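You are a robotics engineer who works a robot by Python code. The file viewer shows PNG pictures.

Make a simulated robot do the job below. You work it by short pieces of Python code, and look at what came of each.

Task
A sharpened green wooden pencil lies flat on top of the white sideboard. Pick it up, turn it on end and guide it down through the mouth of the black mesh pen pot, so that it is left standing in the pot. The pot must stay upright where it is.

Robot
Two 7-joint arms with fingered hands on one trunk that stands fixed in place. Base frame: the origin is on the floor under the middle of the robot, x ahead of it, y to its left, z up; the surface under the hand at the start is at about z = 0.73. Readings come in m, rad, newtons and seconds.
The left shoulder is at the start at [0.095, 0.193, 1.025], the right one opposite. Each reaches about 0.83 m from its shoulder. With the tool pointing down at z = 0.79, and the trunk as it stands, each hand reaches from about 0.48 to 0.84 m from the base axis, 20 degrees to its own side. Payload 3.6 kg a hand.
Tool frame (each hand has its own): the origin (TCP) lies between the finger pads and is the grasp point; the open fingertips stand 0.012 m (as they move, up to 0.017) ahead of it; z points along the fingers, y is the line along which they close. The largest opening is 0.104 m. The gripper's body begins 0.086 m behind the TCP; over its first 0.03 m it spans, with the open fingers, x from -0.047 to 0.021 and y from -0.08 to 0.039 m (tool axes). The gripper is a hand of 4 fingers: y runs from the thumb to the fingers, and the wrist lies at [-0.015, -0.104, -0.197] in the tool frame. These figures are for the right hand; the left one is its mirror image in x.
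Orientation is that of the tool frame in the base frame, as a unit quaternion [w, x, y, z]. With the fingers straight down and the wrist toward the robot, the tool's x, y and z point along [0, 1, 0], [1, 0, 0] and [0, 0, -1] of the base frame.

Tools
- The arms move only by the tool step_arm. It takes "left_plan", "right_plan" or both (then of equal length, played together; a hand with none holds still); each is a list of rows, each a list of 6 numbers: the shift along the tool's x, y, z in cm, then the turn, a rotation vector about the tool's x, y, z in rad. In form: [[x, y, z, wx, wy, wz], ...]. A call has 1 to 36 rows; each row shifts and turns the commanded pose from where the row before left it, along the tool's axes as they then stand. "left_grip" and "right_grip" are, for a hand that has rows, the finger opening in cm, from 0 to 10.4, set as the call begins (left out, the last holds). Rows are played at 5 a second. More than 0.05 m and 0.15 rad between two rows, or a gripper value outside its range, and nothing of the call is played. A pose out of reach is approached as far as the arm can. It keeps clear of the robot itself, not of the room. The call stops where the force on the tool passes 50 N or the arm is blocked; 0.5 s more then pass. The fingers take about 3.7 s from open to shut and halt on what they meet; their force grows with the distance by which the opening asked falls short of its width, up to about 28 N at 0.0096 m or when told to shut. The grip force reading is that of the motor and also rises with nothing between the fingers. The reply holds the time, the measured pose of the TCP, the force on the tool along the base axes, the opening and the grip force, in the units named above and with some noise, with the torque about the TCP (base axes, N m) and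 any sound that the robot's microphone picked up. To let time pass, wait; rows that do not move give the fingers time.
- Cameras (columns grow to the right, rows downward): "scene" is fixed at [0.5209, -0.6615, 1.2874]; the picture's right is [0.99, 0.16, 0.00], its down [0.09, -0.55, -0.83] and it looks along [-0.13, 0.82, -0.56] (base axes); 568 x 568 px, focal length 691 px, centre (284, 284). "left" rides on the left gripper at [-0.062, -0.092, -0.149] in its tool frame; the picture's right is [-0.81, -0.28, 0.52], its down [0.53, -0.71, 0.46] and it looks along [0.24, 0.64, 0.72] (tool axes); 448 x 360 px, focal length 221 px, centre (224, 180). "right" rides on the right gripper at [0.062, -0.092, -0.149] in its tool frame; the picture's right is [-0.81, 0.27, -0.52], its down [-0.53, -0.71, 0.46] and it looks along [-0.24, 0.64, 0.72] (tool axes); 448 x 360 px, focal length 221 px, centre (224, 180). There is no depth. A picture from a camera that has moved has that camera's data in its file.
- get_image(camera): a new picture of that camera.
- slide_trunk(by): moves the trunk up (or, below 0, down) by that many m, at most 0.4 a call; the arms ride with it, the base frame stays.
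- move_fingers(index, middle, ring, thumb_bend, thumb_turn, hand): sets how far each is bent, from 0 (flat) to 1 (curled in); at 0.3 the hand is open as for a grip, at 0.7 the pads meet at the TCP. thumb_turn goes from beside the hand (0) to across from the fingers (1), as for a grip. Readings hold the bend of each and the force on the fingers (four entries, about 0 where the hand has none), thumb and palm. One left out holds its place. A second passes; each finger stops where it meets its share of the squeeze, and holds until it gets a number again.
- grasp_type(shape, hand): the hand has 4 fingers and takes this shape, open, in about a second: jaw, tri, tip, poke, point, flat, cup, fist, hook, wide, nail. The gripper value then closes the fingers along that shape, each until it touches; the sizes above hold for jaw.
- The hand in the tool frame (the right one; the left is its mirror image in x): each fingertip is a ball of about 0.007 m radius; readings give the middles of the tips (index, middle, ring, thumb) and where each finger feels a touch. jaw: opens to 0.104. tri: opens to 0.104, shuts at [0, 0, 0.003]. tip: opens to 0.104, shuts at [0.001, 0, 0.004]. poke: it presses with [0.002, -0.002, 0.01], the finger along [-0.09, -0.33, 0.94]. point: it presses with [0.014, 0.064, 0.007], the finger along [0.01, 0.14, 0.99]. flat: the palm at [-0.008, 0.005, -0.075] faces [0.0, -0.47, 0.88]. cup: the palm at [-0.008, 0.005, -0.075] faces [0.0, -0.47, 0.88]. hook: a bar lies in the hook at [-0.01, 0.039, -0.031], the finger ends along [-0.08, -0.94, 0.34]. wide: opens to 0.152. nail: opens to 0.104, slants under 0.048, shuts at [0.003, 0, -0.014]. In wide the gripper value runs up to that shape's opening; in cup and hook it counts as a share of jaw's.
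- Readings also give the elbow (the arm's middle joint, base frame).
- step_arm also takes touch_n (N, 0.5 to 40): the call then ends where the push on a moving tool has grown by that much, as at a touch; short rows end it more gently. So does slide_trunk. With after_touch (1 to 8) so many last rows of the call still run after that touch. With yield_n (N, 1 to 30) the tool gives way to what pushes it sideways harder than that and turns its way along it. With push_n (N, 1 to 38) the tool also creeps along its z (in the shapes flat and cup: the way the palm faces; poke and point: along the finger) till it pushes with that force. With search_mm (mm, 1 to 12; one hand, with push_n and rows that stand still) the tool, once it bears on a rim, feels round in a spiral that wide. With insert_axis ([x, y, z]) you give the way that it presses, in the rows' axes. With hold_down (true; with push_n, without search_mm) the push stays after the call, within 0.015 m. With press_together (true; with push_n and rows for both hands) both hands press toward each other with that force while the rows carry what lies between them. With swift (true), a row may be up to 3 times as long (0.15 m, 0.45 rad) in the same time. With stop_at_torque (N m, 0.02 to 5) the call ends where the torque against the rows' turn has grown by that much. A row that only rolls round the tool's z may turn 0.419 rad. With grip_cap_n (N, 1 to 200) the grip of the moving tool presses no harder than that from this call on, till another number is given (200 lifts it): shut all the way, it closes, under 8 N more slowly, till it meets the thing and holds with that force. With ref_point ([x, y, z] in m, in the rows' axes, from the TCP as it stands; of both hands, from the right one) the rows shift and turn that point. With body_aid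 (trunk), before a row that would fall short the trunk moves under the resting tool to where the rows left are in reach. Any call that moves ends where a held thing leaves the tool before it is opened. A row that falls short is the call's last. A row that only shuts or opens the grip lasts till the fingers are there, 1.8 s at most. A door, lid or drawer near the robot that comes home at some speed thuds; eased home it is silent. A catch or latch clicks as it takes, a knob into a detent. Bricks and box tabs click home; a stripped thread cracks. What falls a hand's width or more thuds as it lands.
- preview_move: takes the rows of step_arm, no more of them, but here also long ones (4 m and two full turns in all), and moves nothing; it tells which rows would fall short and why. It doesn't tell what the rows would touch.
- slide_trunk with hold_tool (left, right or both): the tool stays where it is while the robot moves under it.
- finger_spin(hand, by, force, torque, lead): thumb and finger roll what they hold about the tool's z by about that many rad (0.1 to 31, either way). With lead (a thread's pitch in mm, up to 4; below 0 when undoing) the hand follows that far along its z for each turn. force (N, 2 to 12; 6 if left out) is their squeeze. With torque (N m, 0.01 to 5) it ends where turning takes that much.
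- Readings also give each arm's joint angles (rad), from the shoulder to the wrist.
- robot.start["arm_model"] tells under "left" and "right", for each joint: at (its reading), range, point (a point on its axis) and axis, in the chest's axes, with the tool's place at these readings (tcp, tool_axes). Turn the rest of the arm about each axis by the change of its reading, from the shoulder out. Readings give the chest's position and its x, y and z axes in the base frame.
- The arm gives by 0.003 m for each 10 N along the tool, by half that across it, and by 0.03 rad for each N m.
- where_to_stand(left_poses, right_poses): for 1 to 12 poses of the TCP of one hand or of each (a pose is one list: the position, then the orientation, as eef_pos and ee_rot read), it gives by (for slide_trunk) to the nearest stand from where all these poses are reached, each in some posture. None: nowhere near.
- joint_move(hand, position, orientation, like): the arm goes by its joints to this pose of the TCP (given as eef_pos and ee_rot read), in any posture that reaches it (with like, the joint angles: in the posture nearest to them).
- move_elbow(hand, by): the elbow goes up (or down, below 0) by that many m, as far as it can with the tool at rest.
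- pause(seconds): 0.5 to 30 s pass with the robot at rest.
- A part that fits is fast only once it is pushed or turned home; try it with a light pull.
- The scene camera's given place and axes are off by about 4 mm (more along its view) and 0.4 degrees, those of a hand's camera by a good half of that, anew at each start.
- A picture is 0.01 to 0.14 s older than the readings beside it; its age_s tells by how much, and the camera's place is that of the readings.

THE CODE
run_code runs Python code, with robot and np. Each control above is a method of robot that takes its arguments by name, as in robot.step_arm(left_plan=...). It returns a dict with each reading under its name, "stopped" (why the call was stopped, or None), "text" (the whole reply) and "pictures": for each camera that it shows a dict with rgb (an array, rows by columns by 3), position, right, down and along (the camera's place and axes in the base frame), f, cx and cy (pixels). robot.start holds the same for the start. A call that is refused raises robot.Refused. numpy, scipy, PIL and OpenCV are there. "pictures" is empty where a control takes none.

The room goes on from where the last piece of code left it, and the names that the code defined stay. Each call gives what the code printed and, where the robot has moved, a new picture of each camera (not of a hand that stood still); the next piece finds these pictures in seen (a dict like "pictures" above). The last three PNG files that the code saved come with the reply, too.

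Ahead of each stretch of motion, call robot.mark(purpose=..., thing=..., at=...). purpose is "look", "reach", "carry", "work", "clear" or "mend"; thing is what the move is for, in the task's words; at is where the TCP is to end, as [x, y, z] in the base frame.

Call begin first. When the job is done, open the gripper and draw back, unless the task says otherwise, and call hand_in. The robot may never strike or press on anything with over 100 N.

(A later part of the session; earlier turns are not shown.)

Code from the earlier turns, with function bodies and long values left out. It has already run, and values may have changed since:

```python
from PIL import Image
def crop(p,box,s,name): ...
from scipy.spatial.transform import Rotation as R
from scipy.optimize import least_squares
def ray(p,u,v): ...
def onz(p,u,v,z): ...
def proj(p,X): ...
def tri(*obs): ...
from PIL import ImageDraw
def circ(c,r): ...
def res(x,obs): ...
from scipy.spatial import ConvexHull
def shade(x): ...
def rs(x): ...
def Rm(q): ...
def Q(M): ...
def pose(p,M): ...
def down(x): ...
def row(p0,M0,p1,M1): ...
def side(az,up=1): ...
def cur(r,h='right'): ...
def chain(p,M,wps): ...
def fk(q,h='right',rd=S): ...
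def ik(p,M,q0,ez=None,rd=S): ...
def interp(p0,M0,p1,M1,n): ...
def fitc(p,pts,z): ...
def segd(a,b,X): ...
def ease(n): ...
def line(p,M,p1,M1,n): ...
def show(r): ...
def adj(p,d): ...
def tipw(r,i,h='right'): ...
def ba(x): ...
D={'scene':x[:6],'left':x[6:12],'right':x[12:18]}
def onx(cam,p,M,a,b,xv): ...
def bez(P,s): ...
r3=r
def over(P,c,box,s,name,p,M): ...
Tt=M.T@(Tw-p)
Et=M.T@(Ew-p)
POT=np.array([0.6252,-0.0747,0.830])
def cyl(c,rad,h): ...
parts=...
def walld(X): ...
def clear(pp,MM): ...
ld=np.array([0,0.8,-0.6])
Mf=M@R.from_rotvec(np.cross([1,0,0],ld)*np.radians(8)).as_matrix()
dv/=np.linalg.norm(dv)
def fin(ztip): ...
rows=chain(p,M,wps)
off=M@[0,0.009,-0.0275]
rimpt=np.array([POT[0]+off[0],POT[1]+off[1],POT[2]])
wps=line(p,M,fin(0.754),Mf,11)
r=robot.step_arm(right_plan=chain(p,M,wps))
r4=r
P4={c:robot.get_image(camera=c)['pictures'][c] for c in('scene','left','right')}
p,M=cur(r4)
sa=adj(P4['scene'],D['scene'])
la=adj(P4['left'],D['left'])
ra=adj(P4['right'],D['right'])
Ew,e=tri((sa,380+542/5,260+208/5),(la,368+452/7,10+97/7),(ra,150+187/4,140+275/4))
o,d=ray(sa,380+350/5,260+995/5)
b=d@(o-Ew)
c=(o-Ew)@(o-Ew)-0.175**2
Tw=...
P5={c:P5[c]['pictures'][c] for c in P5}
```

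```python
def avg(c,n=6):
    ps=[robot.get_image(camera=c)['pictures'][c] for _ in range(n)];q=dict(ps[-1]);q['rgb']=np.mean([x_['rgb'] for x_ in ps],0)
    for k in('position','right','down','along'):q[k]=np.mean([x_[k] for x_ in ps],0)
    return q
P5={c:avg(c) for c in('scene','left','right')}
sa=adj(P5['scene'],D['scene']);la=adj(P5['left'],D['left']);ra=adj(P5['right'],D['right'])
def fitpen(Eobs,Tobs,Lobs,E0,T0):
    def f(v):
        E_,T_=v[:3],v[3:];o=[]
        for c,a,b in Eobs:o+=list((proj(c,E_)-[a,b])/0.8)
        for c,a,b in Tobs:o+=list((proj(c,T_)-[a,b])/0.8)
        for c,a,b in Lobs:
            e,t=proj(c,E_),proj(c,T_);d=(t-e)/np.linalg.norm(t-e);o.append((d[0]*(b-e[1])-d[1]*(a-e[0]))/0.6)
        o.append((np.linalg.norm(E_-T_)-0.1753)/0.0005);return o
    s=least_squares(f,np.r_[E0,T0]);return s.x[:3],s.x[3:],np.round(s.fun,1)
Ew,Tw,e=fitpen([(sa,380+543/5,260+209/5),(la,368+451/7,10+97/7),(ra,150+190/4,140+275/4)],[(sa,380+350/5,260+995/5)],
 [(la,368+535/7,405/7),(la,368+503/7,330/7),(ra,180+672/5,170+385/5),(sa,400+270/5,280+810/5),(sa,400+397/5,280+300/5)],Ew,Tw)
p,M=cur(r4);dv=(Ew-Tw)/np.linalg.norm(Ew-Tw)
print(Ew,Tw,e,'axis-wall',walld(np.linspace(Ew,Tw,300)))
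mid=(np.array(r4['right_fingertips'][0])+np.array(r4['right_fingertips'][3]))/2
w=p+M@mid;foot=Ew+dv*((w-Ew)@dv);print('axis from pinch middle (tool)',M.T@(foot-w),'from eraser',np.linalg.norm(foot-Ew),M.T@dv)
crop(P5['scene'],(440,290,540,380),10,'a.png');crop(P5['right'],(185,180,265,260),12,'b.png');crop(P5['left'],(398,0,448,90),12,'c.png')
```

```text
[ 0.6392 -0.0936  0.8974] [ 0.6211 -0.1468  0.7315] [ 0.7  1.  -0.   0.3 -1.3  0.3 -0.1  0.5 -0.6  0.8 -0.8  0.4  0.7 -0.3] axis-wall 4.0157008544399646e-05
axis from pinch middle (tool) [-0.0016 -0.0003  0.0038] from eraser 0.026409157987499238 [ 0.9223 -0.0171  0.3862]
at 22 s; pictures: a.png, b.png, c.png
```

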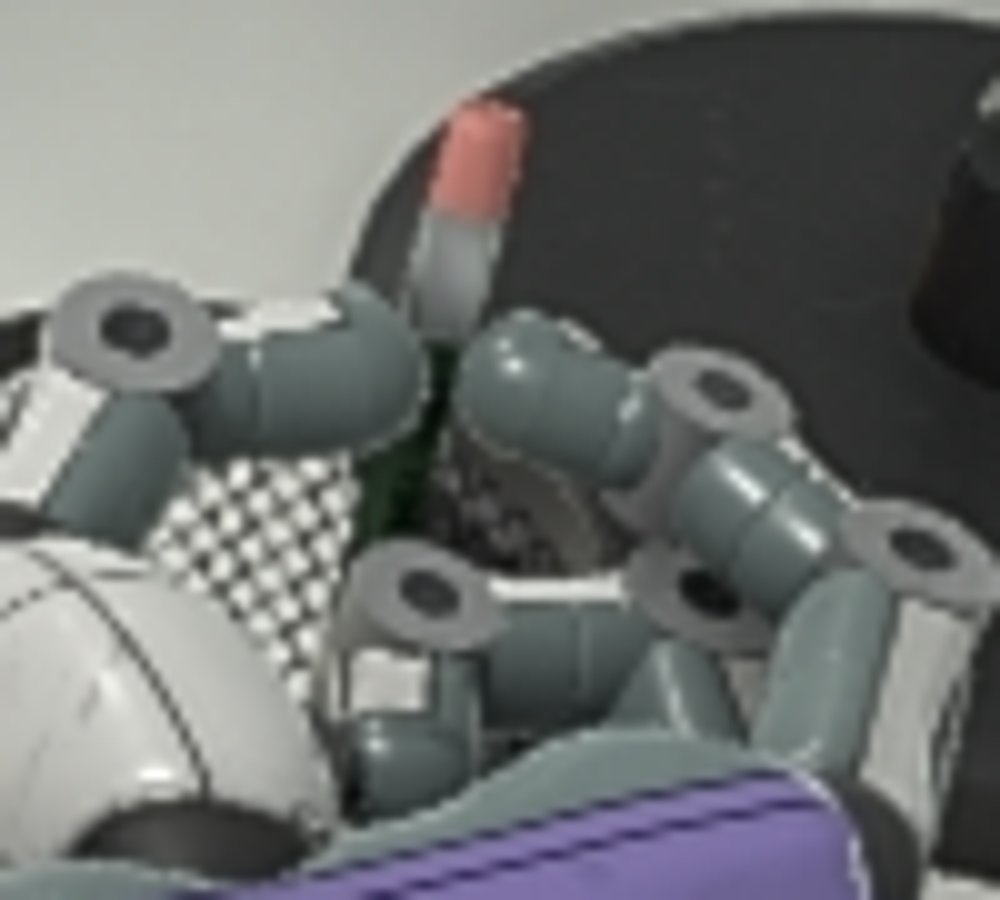

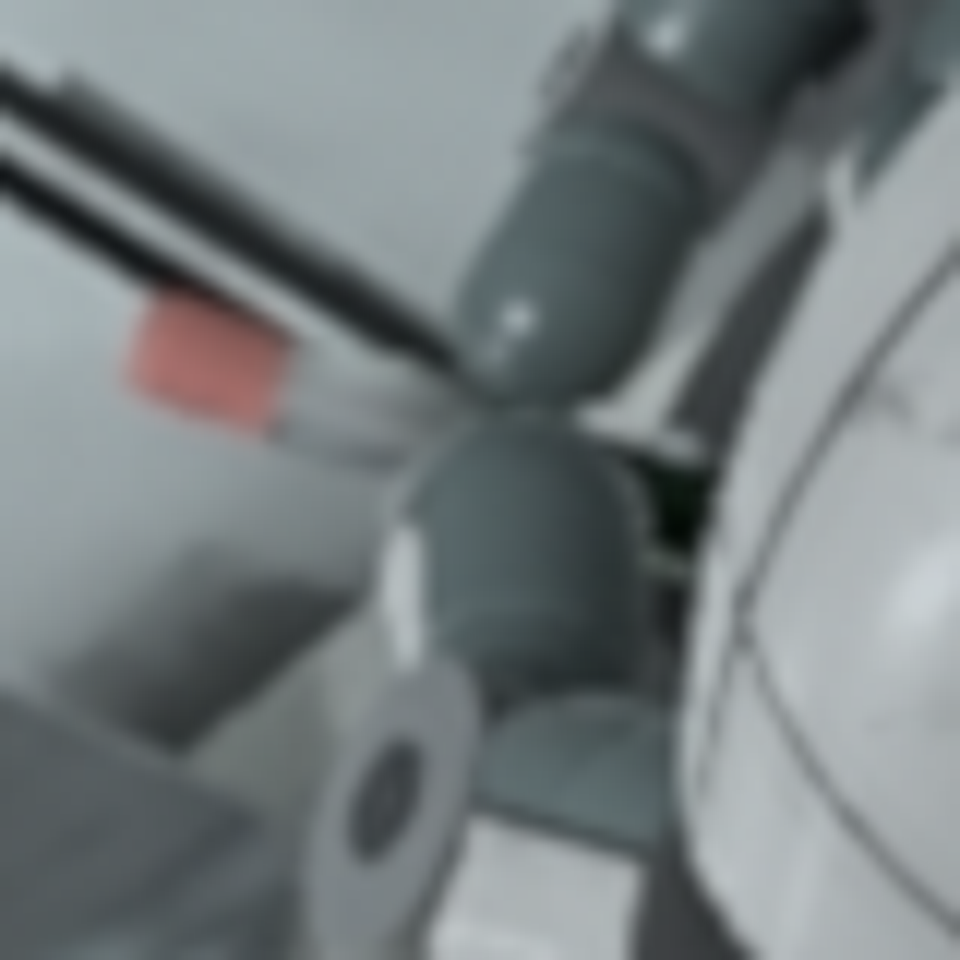

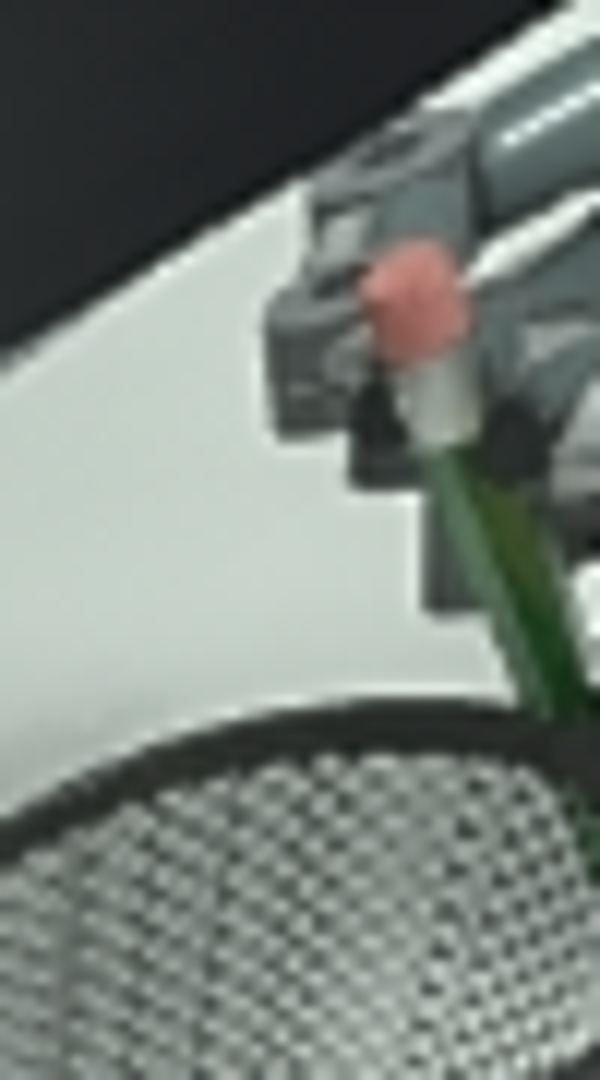

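```python
p,M=cur(r4)
PIN=np.array([0.0035,-0.0015,-0.0140])
for sg in(1,-1):
    Mn=M@R.from_rotvec([0,sg*np.radians(13),0]).as_matrix()
    if (Mn.T@dv)[0]>0.95:break
pn=Ew-dv*0.036-Mn@PIN
Et,Tt=Mn.T@(Ew-pn),Mn.T@(Tw-pn)
print(sg,Mn.T@dv,pn-p,Et,Tt,clear(pn,Mn))
wps=line(p,M,pn,Mn,4)
print([round(min(segd(Ew,Tw,pp+parts[k]@MM.T) for k in('rDIP','rmid','mDIP'))-0.004,4) for pp,MM in wps])
rows=chain(p,M,wps);pv=robot.preview_move(right_plan=rows);print(pv['text'])
if pv['text'].startswith('every row'):
    robot.mark(purpose='mend',thing='green pencil',at=[float(v) for v in pn])
    r=robot.step_arm(right_plan=rows,right_grip=1.25);show(r)
    r5=r;P6={c:avg(c,3) for c in('scene','left','right')}
    crop(P6['scene'],(430,280,550,470),5,'a.png');crop(P6['right'],(170,170,340,290),6,'b.png');crop(P6['left'],(398,0,448,90),12,'c.png')
```

```text
-1 [ 0.9855 -0.0171  0.1688] [-0.0018 -0.0003 -0.0135] [ 0.039  -0.0021 -0.0079] [-0.1336  0.0009 -0.0375] {'rPIP': 13.6, 'rmid': 12.5, 'rDIP': 12.7, 'mPIP': 15.0, 'mmid': 14.4, 'mDIP': 14.4, 'palm': 40.2, 'thumb': 26.0, 'thenar': 21.6, 'pencil': -3.9}
[np.float64(0.0028), np.float64(0.0035), np.float64(0.0041), np.float64(0.0042)]
every row is in reach
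right fingertips at the last pose, as now bent (base frame): [[0.644, -0.105, 0.864], [0.632, -0.149, 0.858], [0.629, -0.158, 0.843], [0.627, -0.106, 0.865]]
stopped None
time_s: 22.8
left_eef_pos: [0.4753, 0.2248, 1.008]
right_eef_pos: [0.6368, -0.0924, 0.8584]
right_ee_rot: [-0.486, 0.568, 0.498, 0.44]
right_contact_force: [-0.5, -0.2, -0.1]
right_wrist_torque: [-0.01, -0.03, 0.0]
right_opening: 0.0125
right_grasp_force: 0.1
right_shape: nail
right_bend: [0.73, 0.95, 0.96, 0.5, 1.0]
right_finger forces: [0.1, 0.0, 0.0, 0.0, 0.0, 0.0]
right_fingertips: [[0.0027, 0.0135, -0.014], [-0.0097, -0.005, -0.0516], [-0.0251, -0.007, -0.0568], [0.0019, -0.0142, -0.0151]]
right_joint angles: [2.246, 0.895, -2.087, 1.573, -2.222, -0.379, -0.969]
right_elbow: [0.313, -0.4187, 1.0153]
right joints allow a turn about the tool's z of: [0.524, -1.571]
trunk travel left (down, up): [-0.252, 0.284]
chest position: [0.0784, -0.0005, 1.0359]
chest axes: [[0.8021, 0.0, -0.5972], [0.0, 1.0, 0.0], [0.5972, 0.0, 0.8021]]
at 23 s; pictures: scene, right, a.png, b.png, c.png
```

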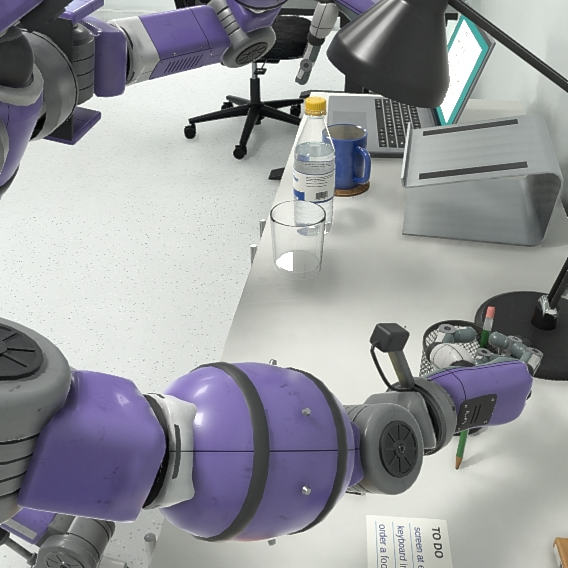

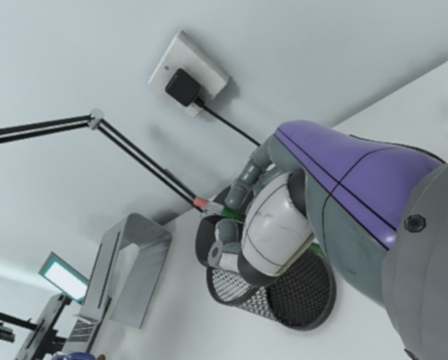

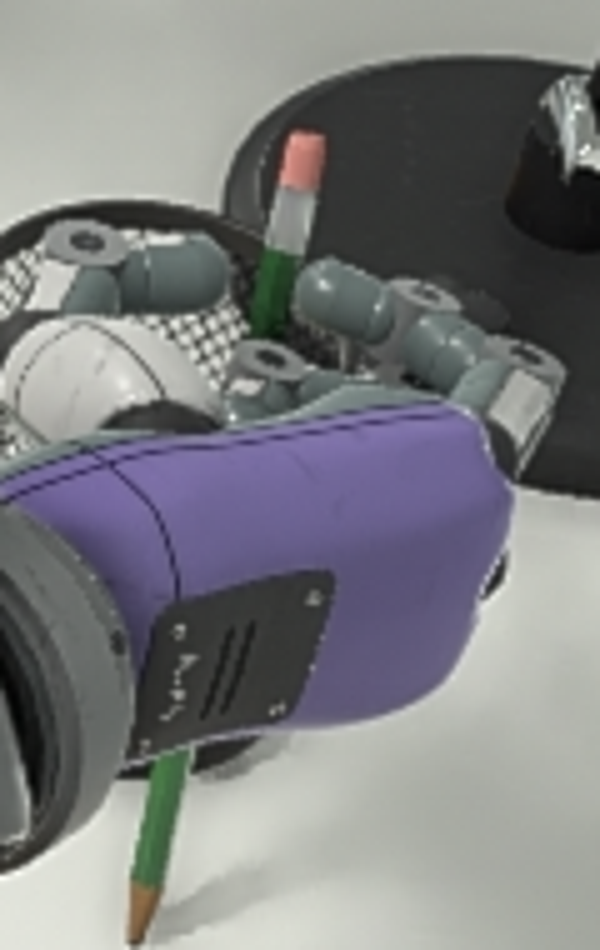

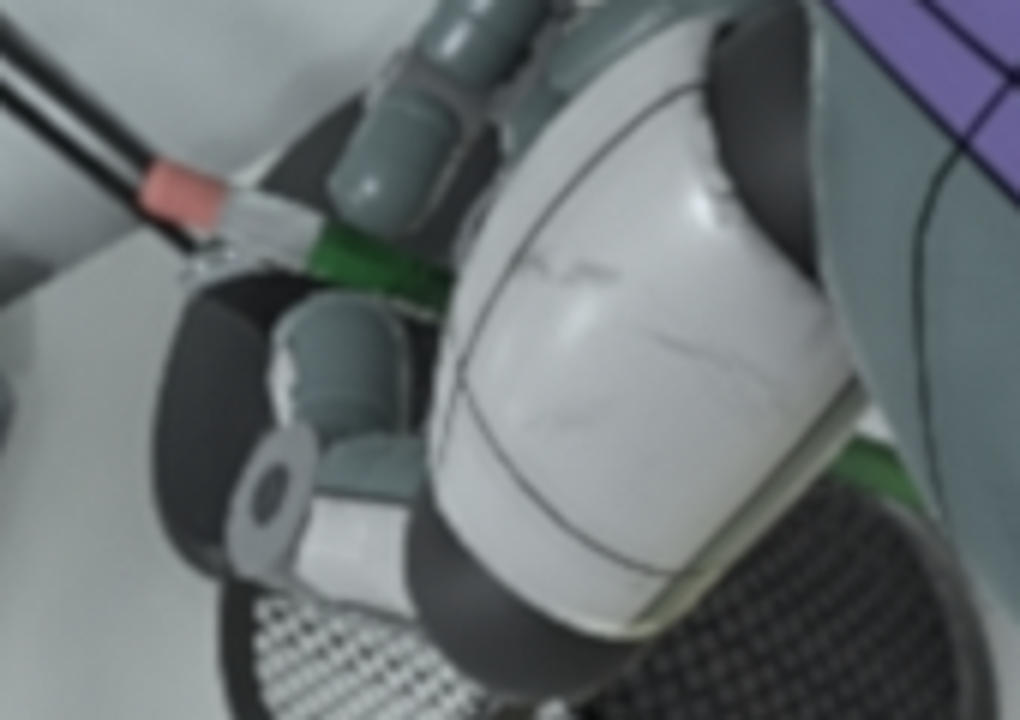

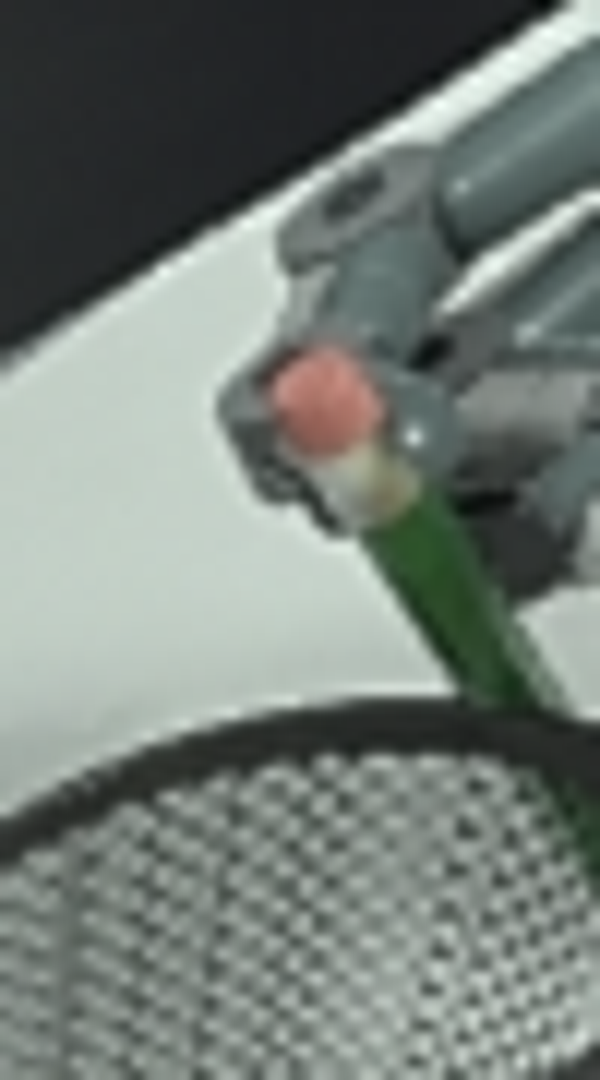

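```python
P7={c:avg(c,4) for c in('scene','left','right')}
print([np.abs(P7[c]['rgb']-P6[c]['rgb']).max() for c in P7])
sa=adj(P7['scene'],D['scene']);la=adj(P7['left'],D['left']);ra=adj(P7['right'],D['right'])
Ew,Tw,e=fitpen([(sa,430+307/5,280+136/5),(la,398+315/12,385/12),(ra,170+152/6,170+184/6)],[(sa,430+133/5,280+949/5)],
 [(la,398+515/12,695/12),(la,398+430/12,570/12),(ra,170+870/6,170+470/6),(ra,170+400/6,170+278/6),(sa,430+170/5,280+765/5),(sa,430+270/5,280+310/5)],Ew,Tw)
p,M=cur(r5);dv=(Ew-Tw)/np.linalg.norm(Ew-Tw)
print(Ew,Tw,e,'axis-wall',walld(np.linspace(Ew,Tw,300)),np.degrees(np.arccos(dv[2])))
w=p+M@np.array([0.0035,-0.0015,-0.0146]);foot=Ew+dv*((w-Ew)@dv);print('axis from pinch middle (tool)',M.T@(foot-w),'from eraser',np.linalg.norm(foot-Ew),M.T@dv)
for i in(0,3):print(segd(Ew,Tw,tipw(r5,i)[None]),(proj(sa,tipw(r5,i))-[430,280])*5,(proj(ra,tipw(r5,i))-[170,170])*6,(proj(la,tipw(r5,i))-[398,0])*12)
crop(P7['scene'],(430,280,550,480),5,'a.png')
```

```text
[np.float64(2.916666666666657), np.float64(5.833333333333343), np.float64(7.916666666666657)]
[ 0.6445 -0.0895  0.8884] [ 0.6273 -0.1593  0.7291] [ 1.7  1.1  0.5 -0.6 -1.7  0.  -0.4  1.5 -0.3  0.8 -1.3 -2.2  1.3  1.9
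 -0.9] axis-wall 0.001345259640886655 24.287962259327866
axis from pinch middle (tool) [-0.0014  0.0062  0.0053] from eraser 0.0298265354724867 [ 0.963  -0.0191  0.2686]
0.009975556207787803 [329.433  303.6793] [386.9994 200.4329] [391.5788 479.0051]
0.01973420887498748 [187.9194 281.6159] [340.934  381.3093] [613.8533 531.7752]
at 23 s; pictures: a.png
```

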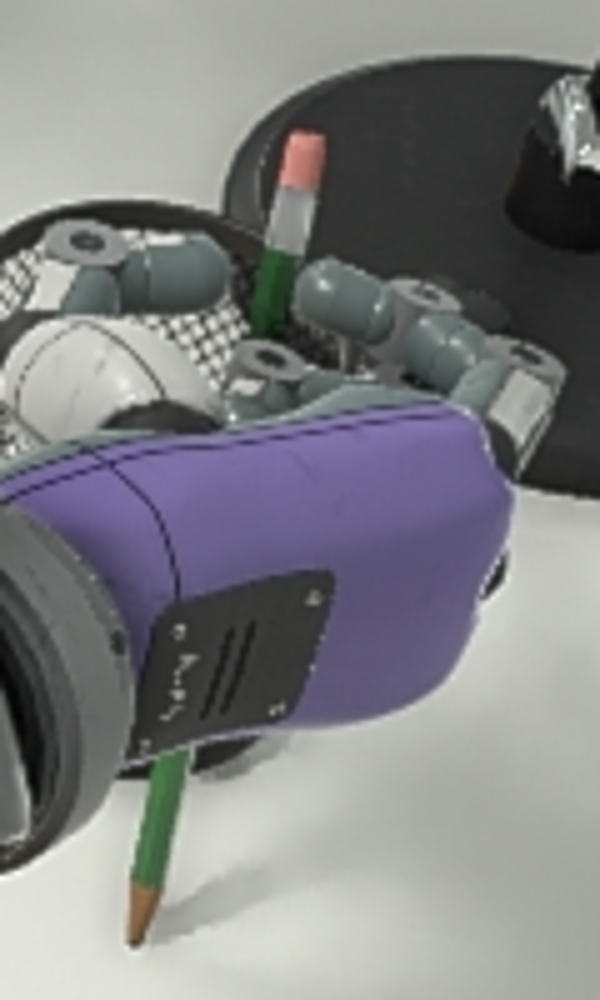

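```python
p,M=cur(r5);dt=M.T@dv;n=np.cross(dt,[0,1,0]);n/=np.linalg.norm(n);print(n)
st=n*0.0034+np.array([0,0.0018,0])-dt*0.003
robot.mark(purpose='mend',thing='green pencil',at=[float(v) for v in p+M@st])
r=robot.step_arm(right_plan=[[float(v) for v in st*50]+[0,0,0]]*2);show(r)
r6=r;P8={c:avg(c,4) for c in('scene','left','right')}
crop(P8['scene'],(430,280,550,480),5,'a.png');crop(P8['right'],(170,170,340,290),6,'b.png');crop(P8['left'],(398,0,448,90),12,'c.png')
```

```text
[-0.2687  0.      0.9632]
stopped None
time_s: 23.7
left_eef_pos: [0.4753, 0.2248, 1.008]
right_eef_pos: [0.6386, -0.0911, 0.8545]
right_ee_rot: [-0.486, 0.567, 0.499, 0.439]
right_contact_force: [0.5, 0.9, 0.5]
right_wrist_torque: [0.02, -0.02, 0.02]
right_opening: 0.0126
right_grasp_force: 0.1
right_shape: nail
right_bend: [0.73, 0.93, 0.95, 0.5, 1.0]
right_finger forces: [0.0, 0.0, 0.0, 0.0, 0.0, 0.1]
right_fingertips: [[0.0027, 0.0135, -0.014], [-0.0094, -0.0037, -0.0474], [-0.0252, -0.0073, -0.0561], [0.0019, -0.0142, -0.0151]]
right_joint angles: [2.234, 0.888, -2.08, 1.564, -2.218, -0.38, -0.977]
right_elbow: [0.3131, -0.4195, 1.0142]
right joints allow a turn about the tool's z of: [0.524, -1.396]
trunk travel left (down, up): [-0.252, 0.284]
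chest position: [0.0784, -0.0004, 1.0359]
chest axes: [[0.8021, 0.0, -0.5972], [0.0, 1.0, 0.0], [0.5972, 0.0, 0.8021]]
at 24 s; pictures: scene, right, a.png, b.png, c.png
```

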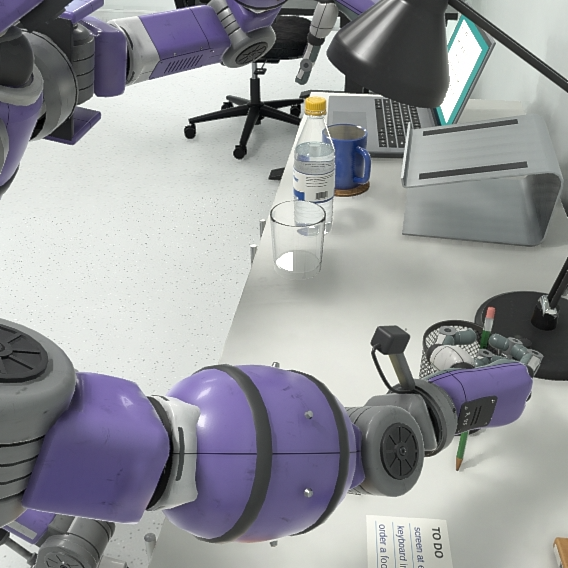

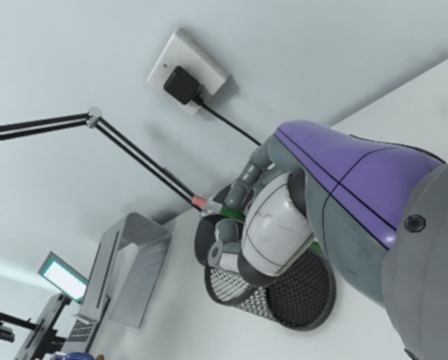

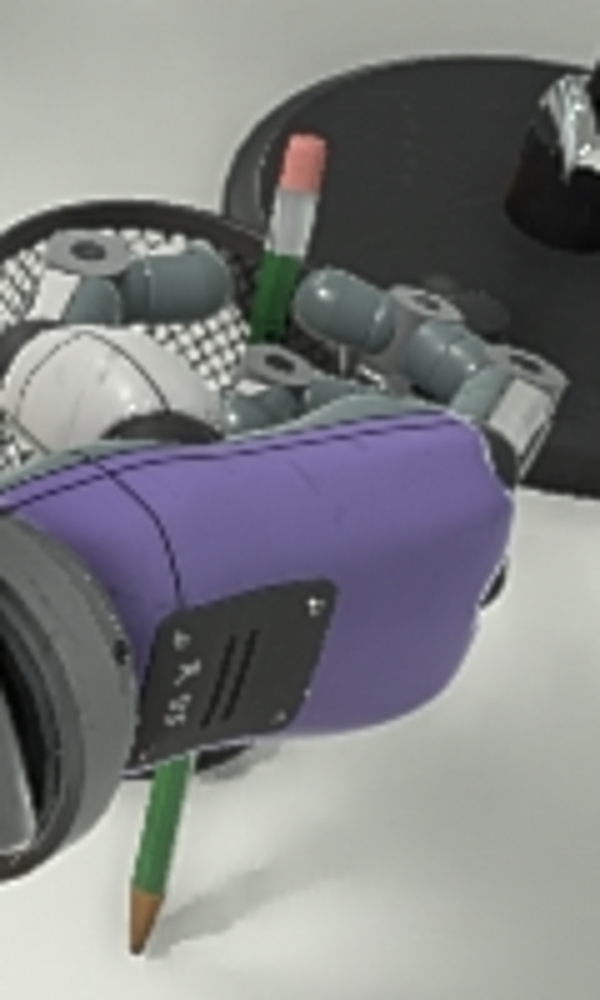

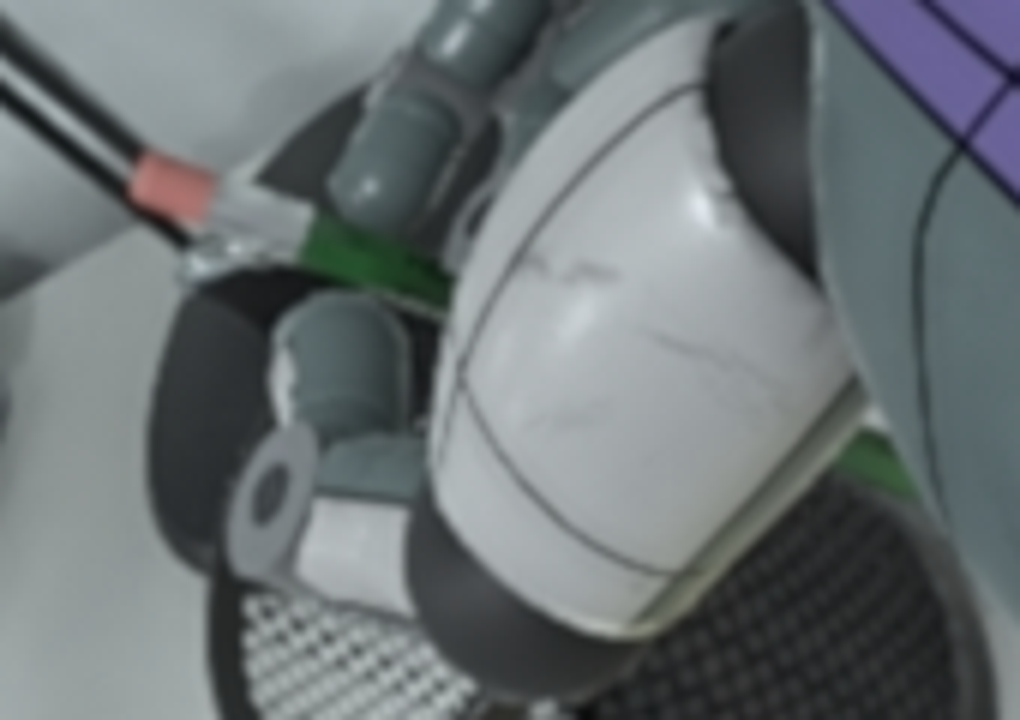

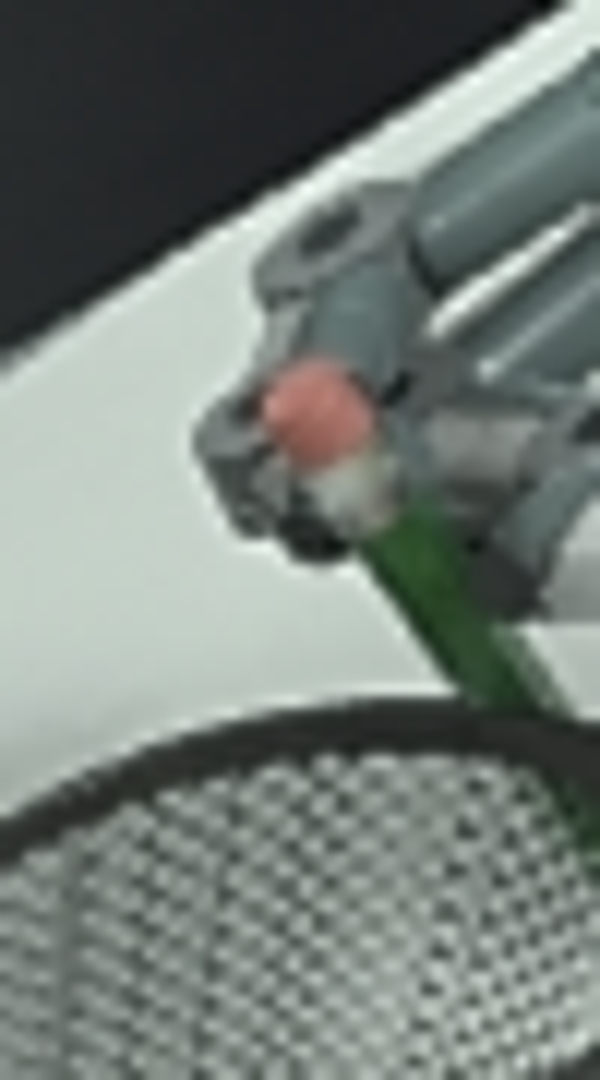

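```python
sa=adj(P8['scene'],D['scene']);la=adj(P8['left'],D['left']);ra=adj(P8['right'],D['right'])
Ew,Tw,e=fitpen([(sa,430+307/5,280+142/5),(la,398+305/12,398/12),(ra,170+142/6,170+175/6)],[(sa,430+135/5,280+958/5)],
 [(la,398+513/12,695/12),(la,398+423/12,570/12),(ra,170+870/6,170+463/6),(ra,170+400/6,170+272/6),(sa,430+171/5,280+770/5),(sa,430+271/5,280+310/5)],Ew,Tw)
p,M=cur(r6);dv=(Ew-Tw)/np.linalg.norm(Ew-Tw)
print(Ew,Tw,e,'axis-wall',walld(np.linspace(Ew,Tw,300)),np.degrees(np.arccos(dv[2])))
w=p+M@np.array([0.0035,-0.0015,-0.0146]);foot=Ew+dv*((w-Ew)@dv);print('axis from pinch middle (tool)',M.T@(foot-w),'from eraser',np.linalg.norm(foot-Ew),M.T@dv)
print(M.T@(p-cur(r5)[0]))
# thumb joint screw as a tie point fixed in the hand
for rr,PP,a,b in((r5,P7,(87,241),(350,192)),(r6,P8,(87,251),(330,230))):
    X,e=tri((adj(PP['scene'],D['scene']),430+a[0]/5,280+a[1]/5),(adj(PP['right'],D['right']),170+268/6,170+493/6));pp,MM=cur(rr);print('thumb screw',MM.T@(X-pp),e)
for rr,PP,a in((r5,P7,(328,290)),(r6,P8,(329,301))):
    X,e=tri((adj(PP['scene'],D['scene']),430+a[0]/5,280+a[1]/5),(adj(PP['right'],D['right']),170+377/6,170+186/6));pp,MM=cur(rr);print('index ball',MM.T@(X-pp),e)
for rr,PP,a,b in((r5,P7,(520,351),(350,192)),(r6,P8,(522,361),(330,230))):
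    X,e=tri((adj(PP['scene'],D['scene']),430+a[0]/5,280+a[1]/5),(adj(PP['left'],D['left']),398+b[0]/12,b[1]/12));pp,MM=cur(rr);print('index PIP screw',MM.T@(X-pp),e)
```

```text
[ 0.6436 -0.0886  0.887 ] [ 0.6272 -0.1596  0.7278] [ 0.1  0.3  1.2  0.2 -0.9 -0.7 -1.2  0.5 -1.3  0.1  1.1 -0.7  0.1  0.1
 -0.5] axis-wall 0.0002665831650683619 24.594399796890187
axis from pinch middle (tool) [-0.001   0.0034  0.0039] from eraser 0.031624295387216964 [ 0.9615 -0.0217  0.2738]
[-0.0034  0.0022  0.0019]
thumb screw [ 0.0131 -0.0374 -0.029 ] [array([0.1, 0.7]), array([-1.1, -0. ])]
thumb screw [ 0.0099 -0.0376 -0.0217] [array([0.1, 0.3]), array([-0.5,  0. ])]
index ball [ 0.0068  0.0118 -0.0173] [array([0. , 0.6]), array([-0.7, -0.1])]
index ball [ 0.0047  0.012  -0.0128] [array([0. , 0.3]), array([-0.3, -0. ])]
index PIP screw [ 0.0139  0.045  -0.0365] [array([ 1.3, -0.7]), array([0.7, 0.5])]
index PIP screw [ 0.0138  0.044  -0.0366] [array([ 0.9, -0.5]), array([0.4, 0.4])]
at 24 s; pictures: none, as the robot has not moved
```

```python
def balls(P,rr,c,box,s,rad=0.007,gam=0.7):
    a=(np.clip(P[c]['rgb']/255.,0,1)**gam*255).astype(np.uint8)
    im=Image.fromarray(a).crop(box);im=im.resize((im.width*s,im.height*s),Image.LANCZOS);raw=im.copy();d=ImageDraw.Draw(im);ca=adj(P[c],D[c])
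    g=np.random.default_rng(0).normal(size=(3000,3));g/=np.linalg.norm(g,axis=1)[:,None]
    for i,col in((0,'cyan'),(3,'yellow'),(1,'magenta')):
        q=(proj(ca,tipw(rr,i)+rad*g)-box[:2])*s;h=ConvexHull(q).vertices
        d.line([tuple(v) for v in q[np.r_[h,h[0]]]],fill=col)
    o=Image.new('RGB',(im.width*2,im.height));o.paste(raw,(0,0));o.paste(im,(im.width,0));return o
P8['left']=avg('left',12)
balls(P8,r6,'left',(408,8,456,66),14).save('a.png')
balls(P8,r6,'right',(185,175,255,245),9).save('b.png')
balls(P8,r6,'scene',(450,295,520,365),9).save('c.png')
```

```text
at 24 s; pictures: a.png, b.png, c.png
```

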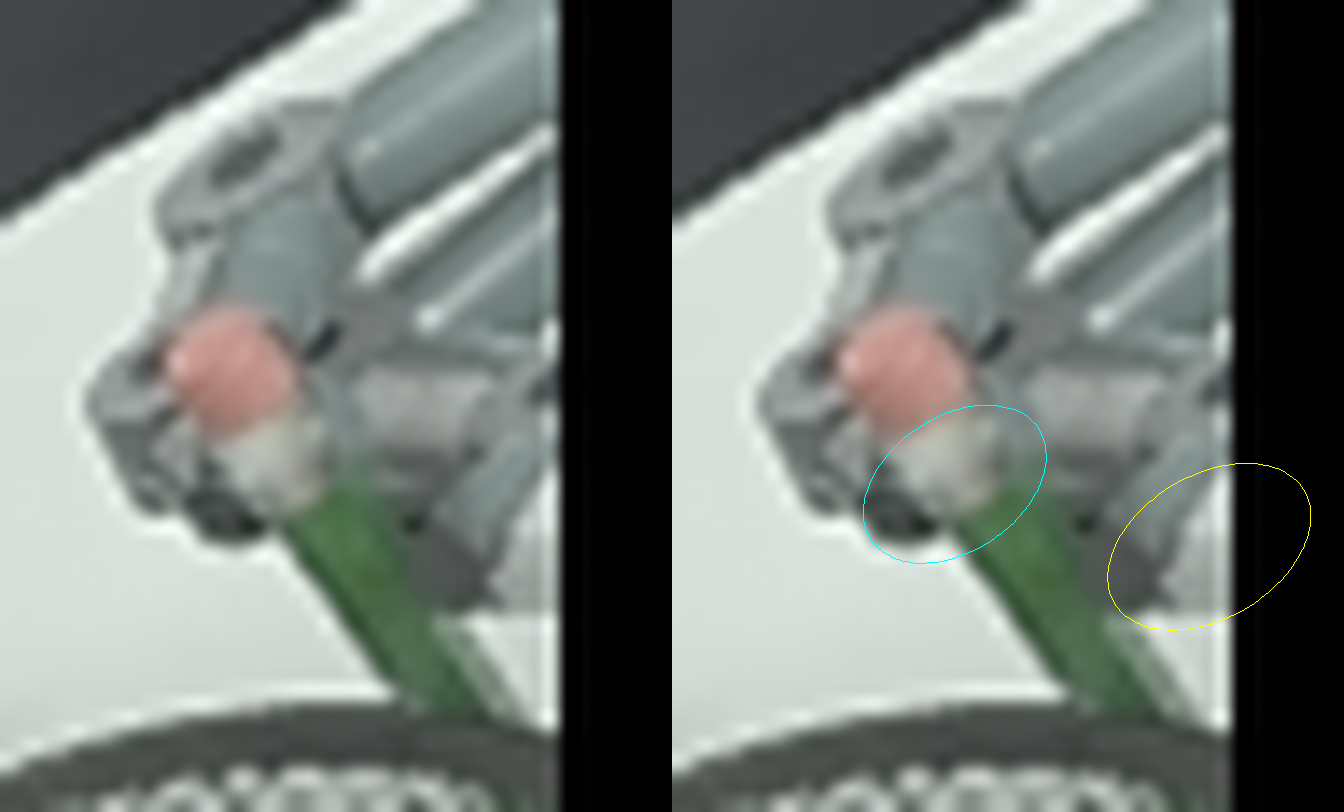

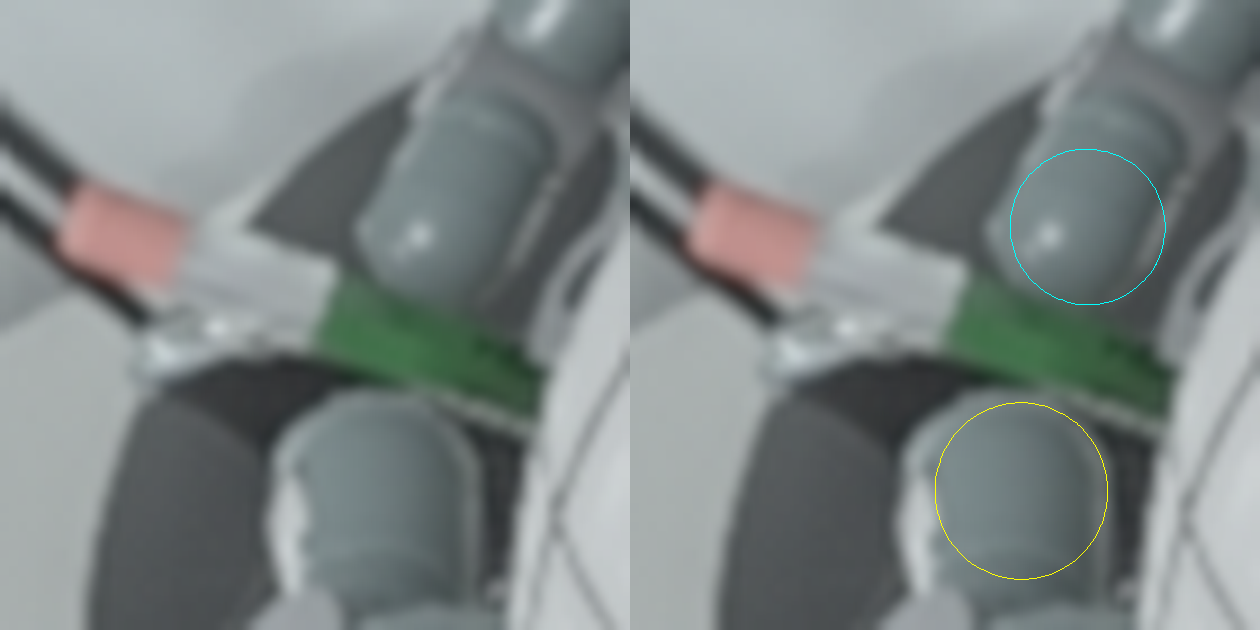

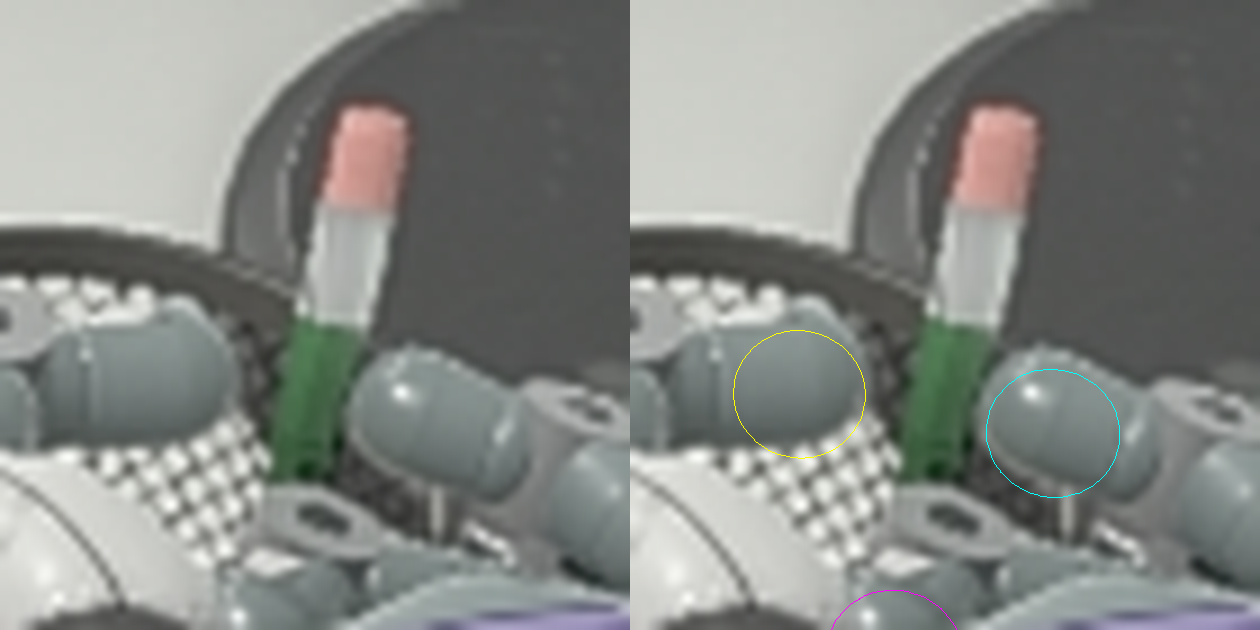

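```python
p,M=cur(r6);dt=M.T@dv;n=np.cross(dt,[0,1,0]);n/=np.linalg.norm(n)
st=n*0.0028+np.array([0,0.0012,0])
robot.mark(purpose='mend',thing='green pencil',at=[float(v) for v in p+M@st])
def pink(P,box):
    a=np.asarray(P['rgb'],float)[box[1]:box[3],box[0]:box[2]];w=np.clip(a[...,0]-a[...,1]-20,0,None);yy,xx=np.mgrid[box[1]:box[3],box[0]:box[2]]
    return np.array([(w*xx).sum(),(w*yy).sum()])/max(w.sum(),1e-6)+0.5
e0=pink(P8['left'],(400,0,448,70))
r=robot.step_arm(right_plan=[[float(v) for v in st*50]+[0,0,0]]*2)
e1=pink(avg('left',2),(400,0,448,70));print(M.T@(cur(r)[0]-p),e0,e1,r['right_finger forces'])
if np.linalg.norm(e1-e0)<2.5:
    r=robot.step_arm(right_plan=[[0]*6]*4,right_grip=0,grip_cap_n=5)
show(r)
r7=r;P9={c:avg(c,4) for c in('scene','left','right')}
balls(P9,r7,'left',(408,8,456,66),14).save('a.png')
balls(P9,r7,'right',(185,175,255,245),9).save('b.png')
crop(P9['scene'],(430,280,550,480),5,'c.png')
```

```text
[-0.0022  0.0019  0.004 ] [424.4149  34.4005] [423.3302  34.3172] [0.1, 0.0, 0.1, 0.1, 0.1, 0.0]
stopped None
time_s: 26.1
left_eef_pos: [0.4753, 0.2248, 1.008]
right_eef_pos: [0.6402, -0.0874, 0.8518]
right_ee_rot: [-0.486, 0.568, 0.498, 0.44]
right_contact_force: [0.7, 0.5, -0.1]
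right_mean force: [-0.02, 0.21, 0.13]
right_wrist_torque: [0.03, 0.01, 0.01]
right_opening: 0.0027
right_grasp_force: 5.1
right_shape: nail
right_bend: [0.75, 0.99, 1.0, 0.5, 1.0]
right_finger forces: [3.9, 0.0, 0.0, 0.0, 3.8, 0.0]
right_fingertips: [[0.0037, 0.0086, -0.0129], [-0.0097, -0.0041, -0.0558], [-0.0248, -0.0049, -0.0636], [0.0024, -0.0108, -0.0161]]
right_touch: [[0.0032, 0.0033, -0.0123], -, -, [0.0017, -0.0051, -0.0136]]
right_joint angles: [2.225, 0.878, -2.073, 1.555, -2.215, -0.379, -0.981]
right_elbow: [0.3161, -0.4171, 1.0132]
right joints allow a turn about the tool's z of: [0.524, -1.396]
trunk travel left (down, up): [-0.252, 0.284]
chest position: [0.0784, -0.0004, 1.0359]
chest axes: [[0.8021, 0.0, -0.5972], [0.0, 1.0, 0.0], [0.5972, 0.0, 0.8021]]
at 26 s; pictures: scene, right, a.png, b.png, c.png
```

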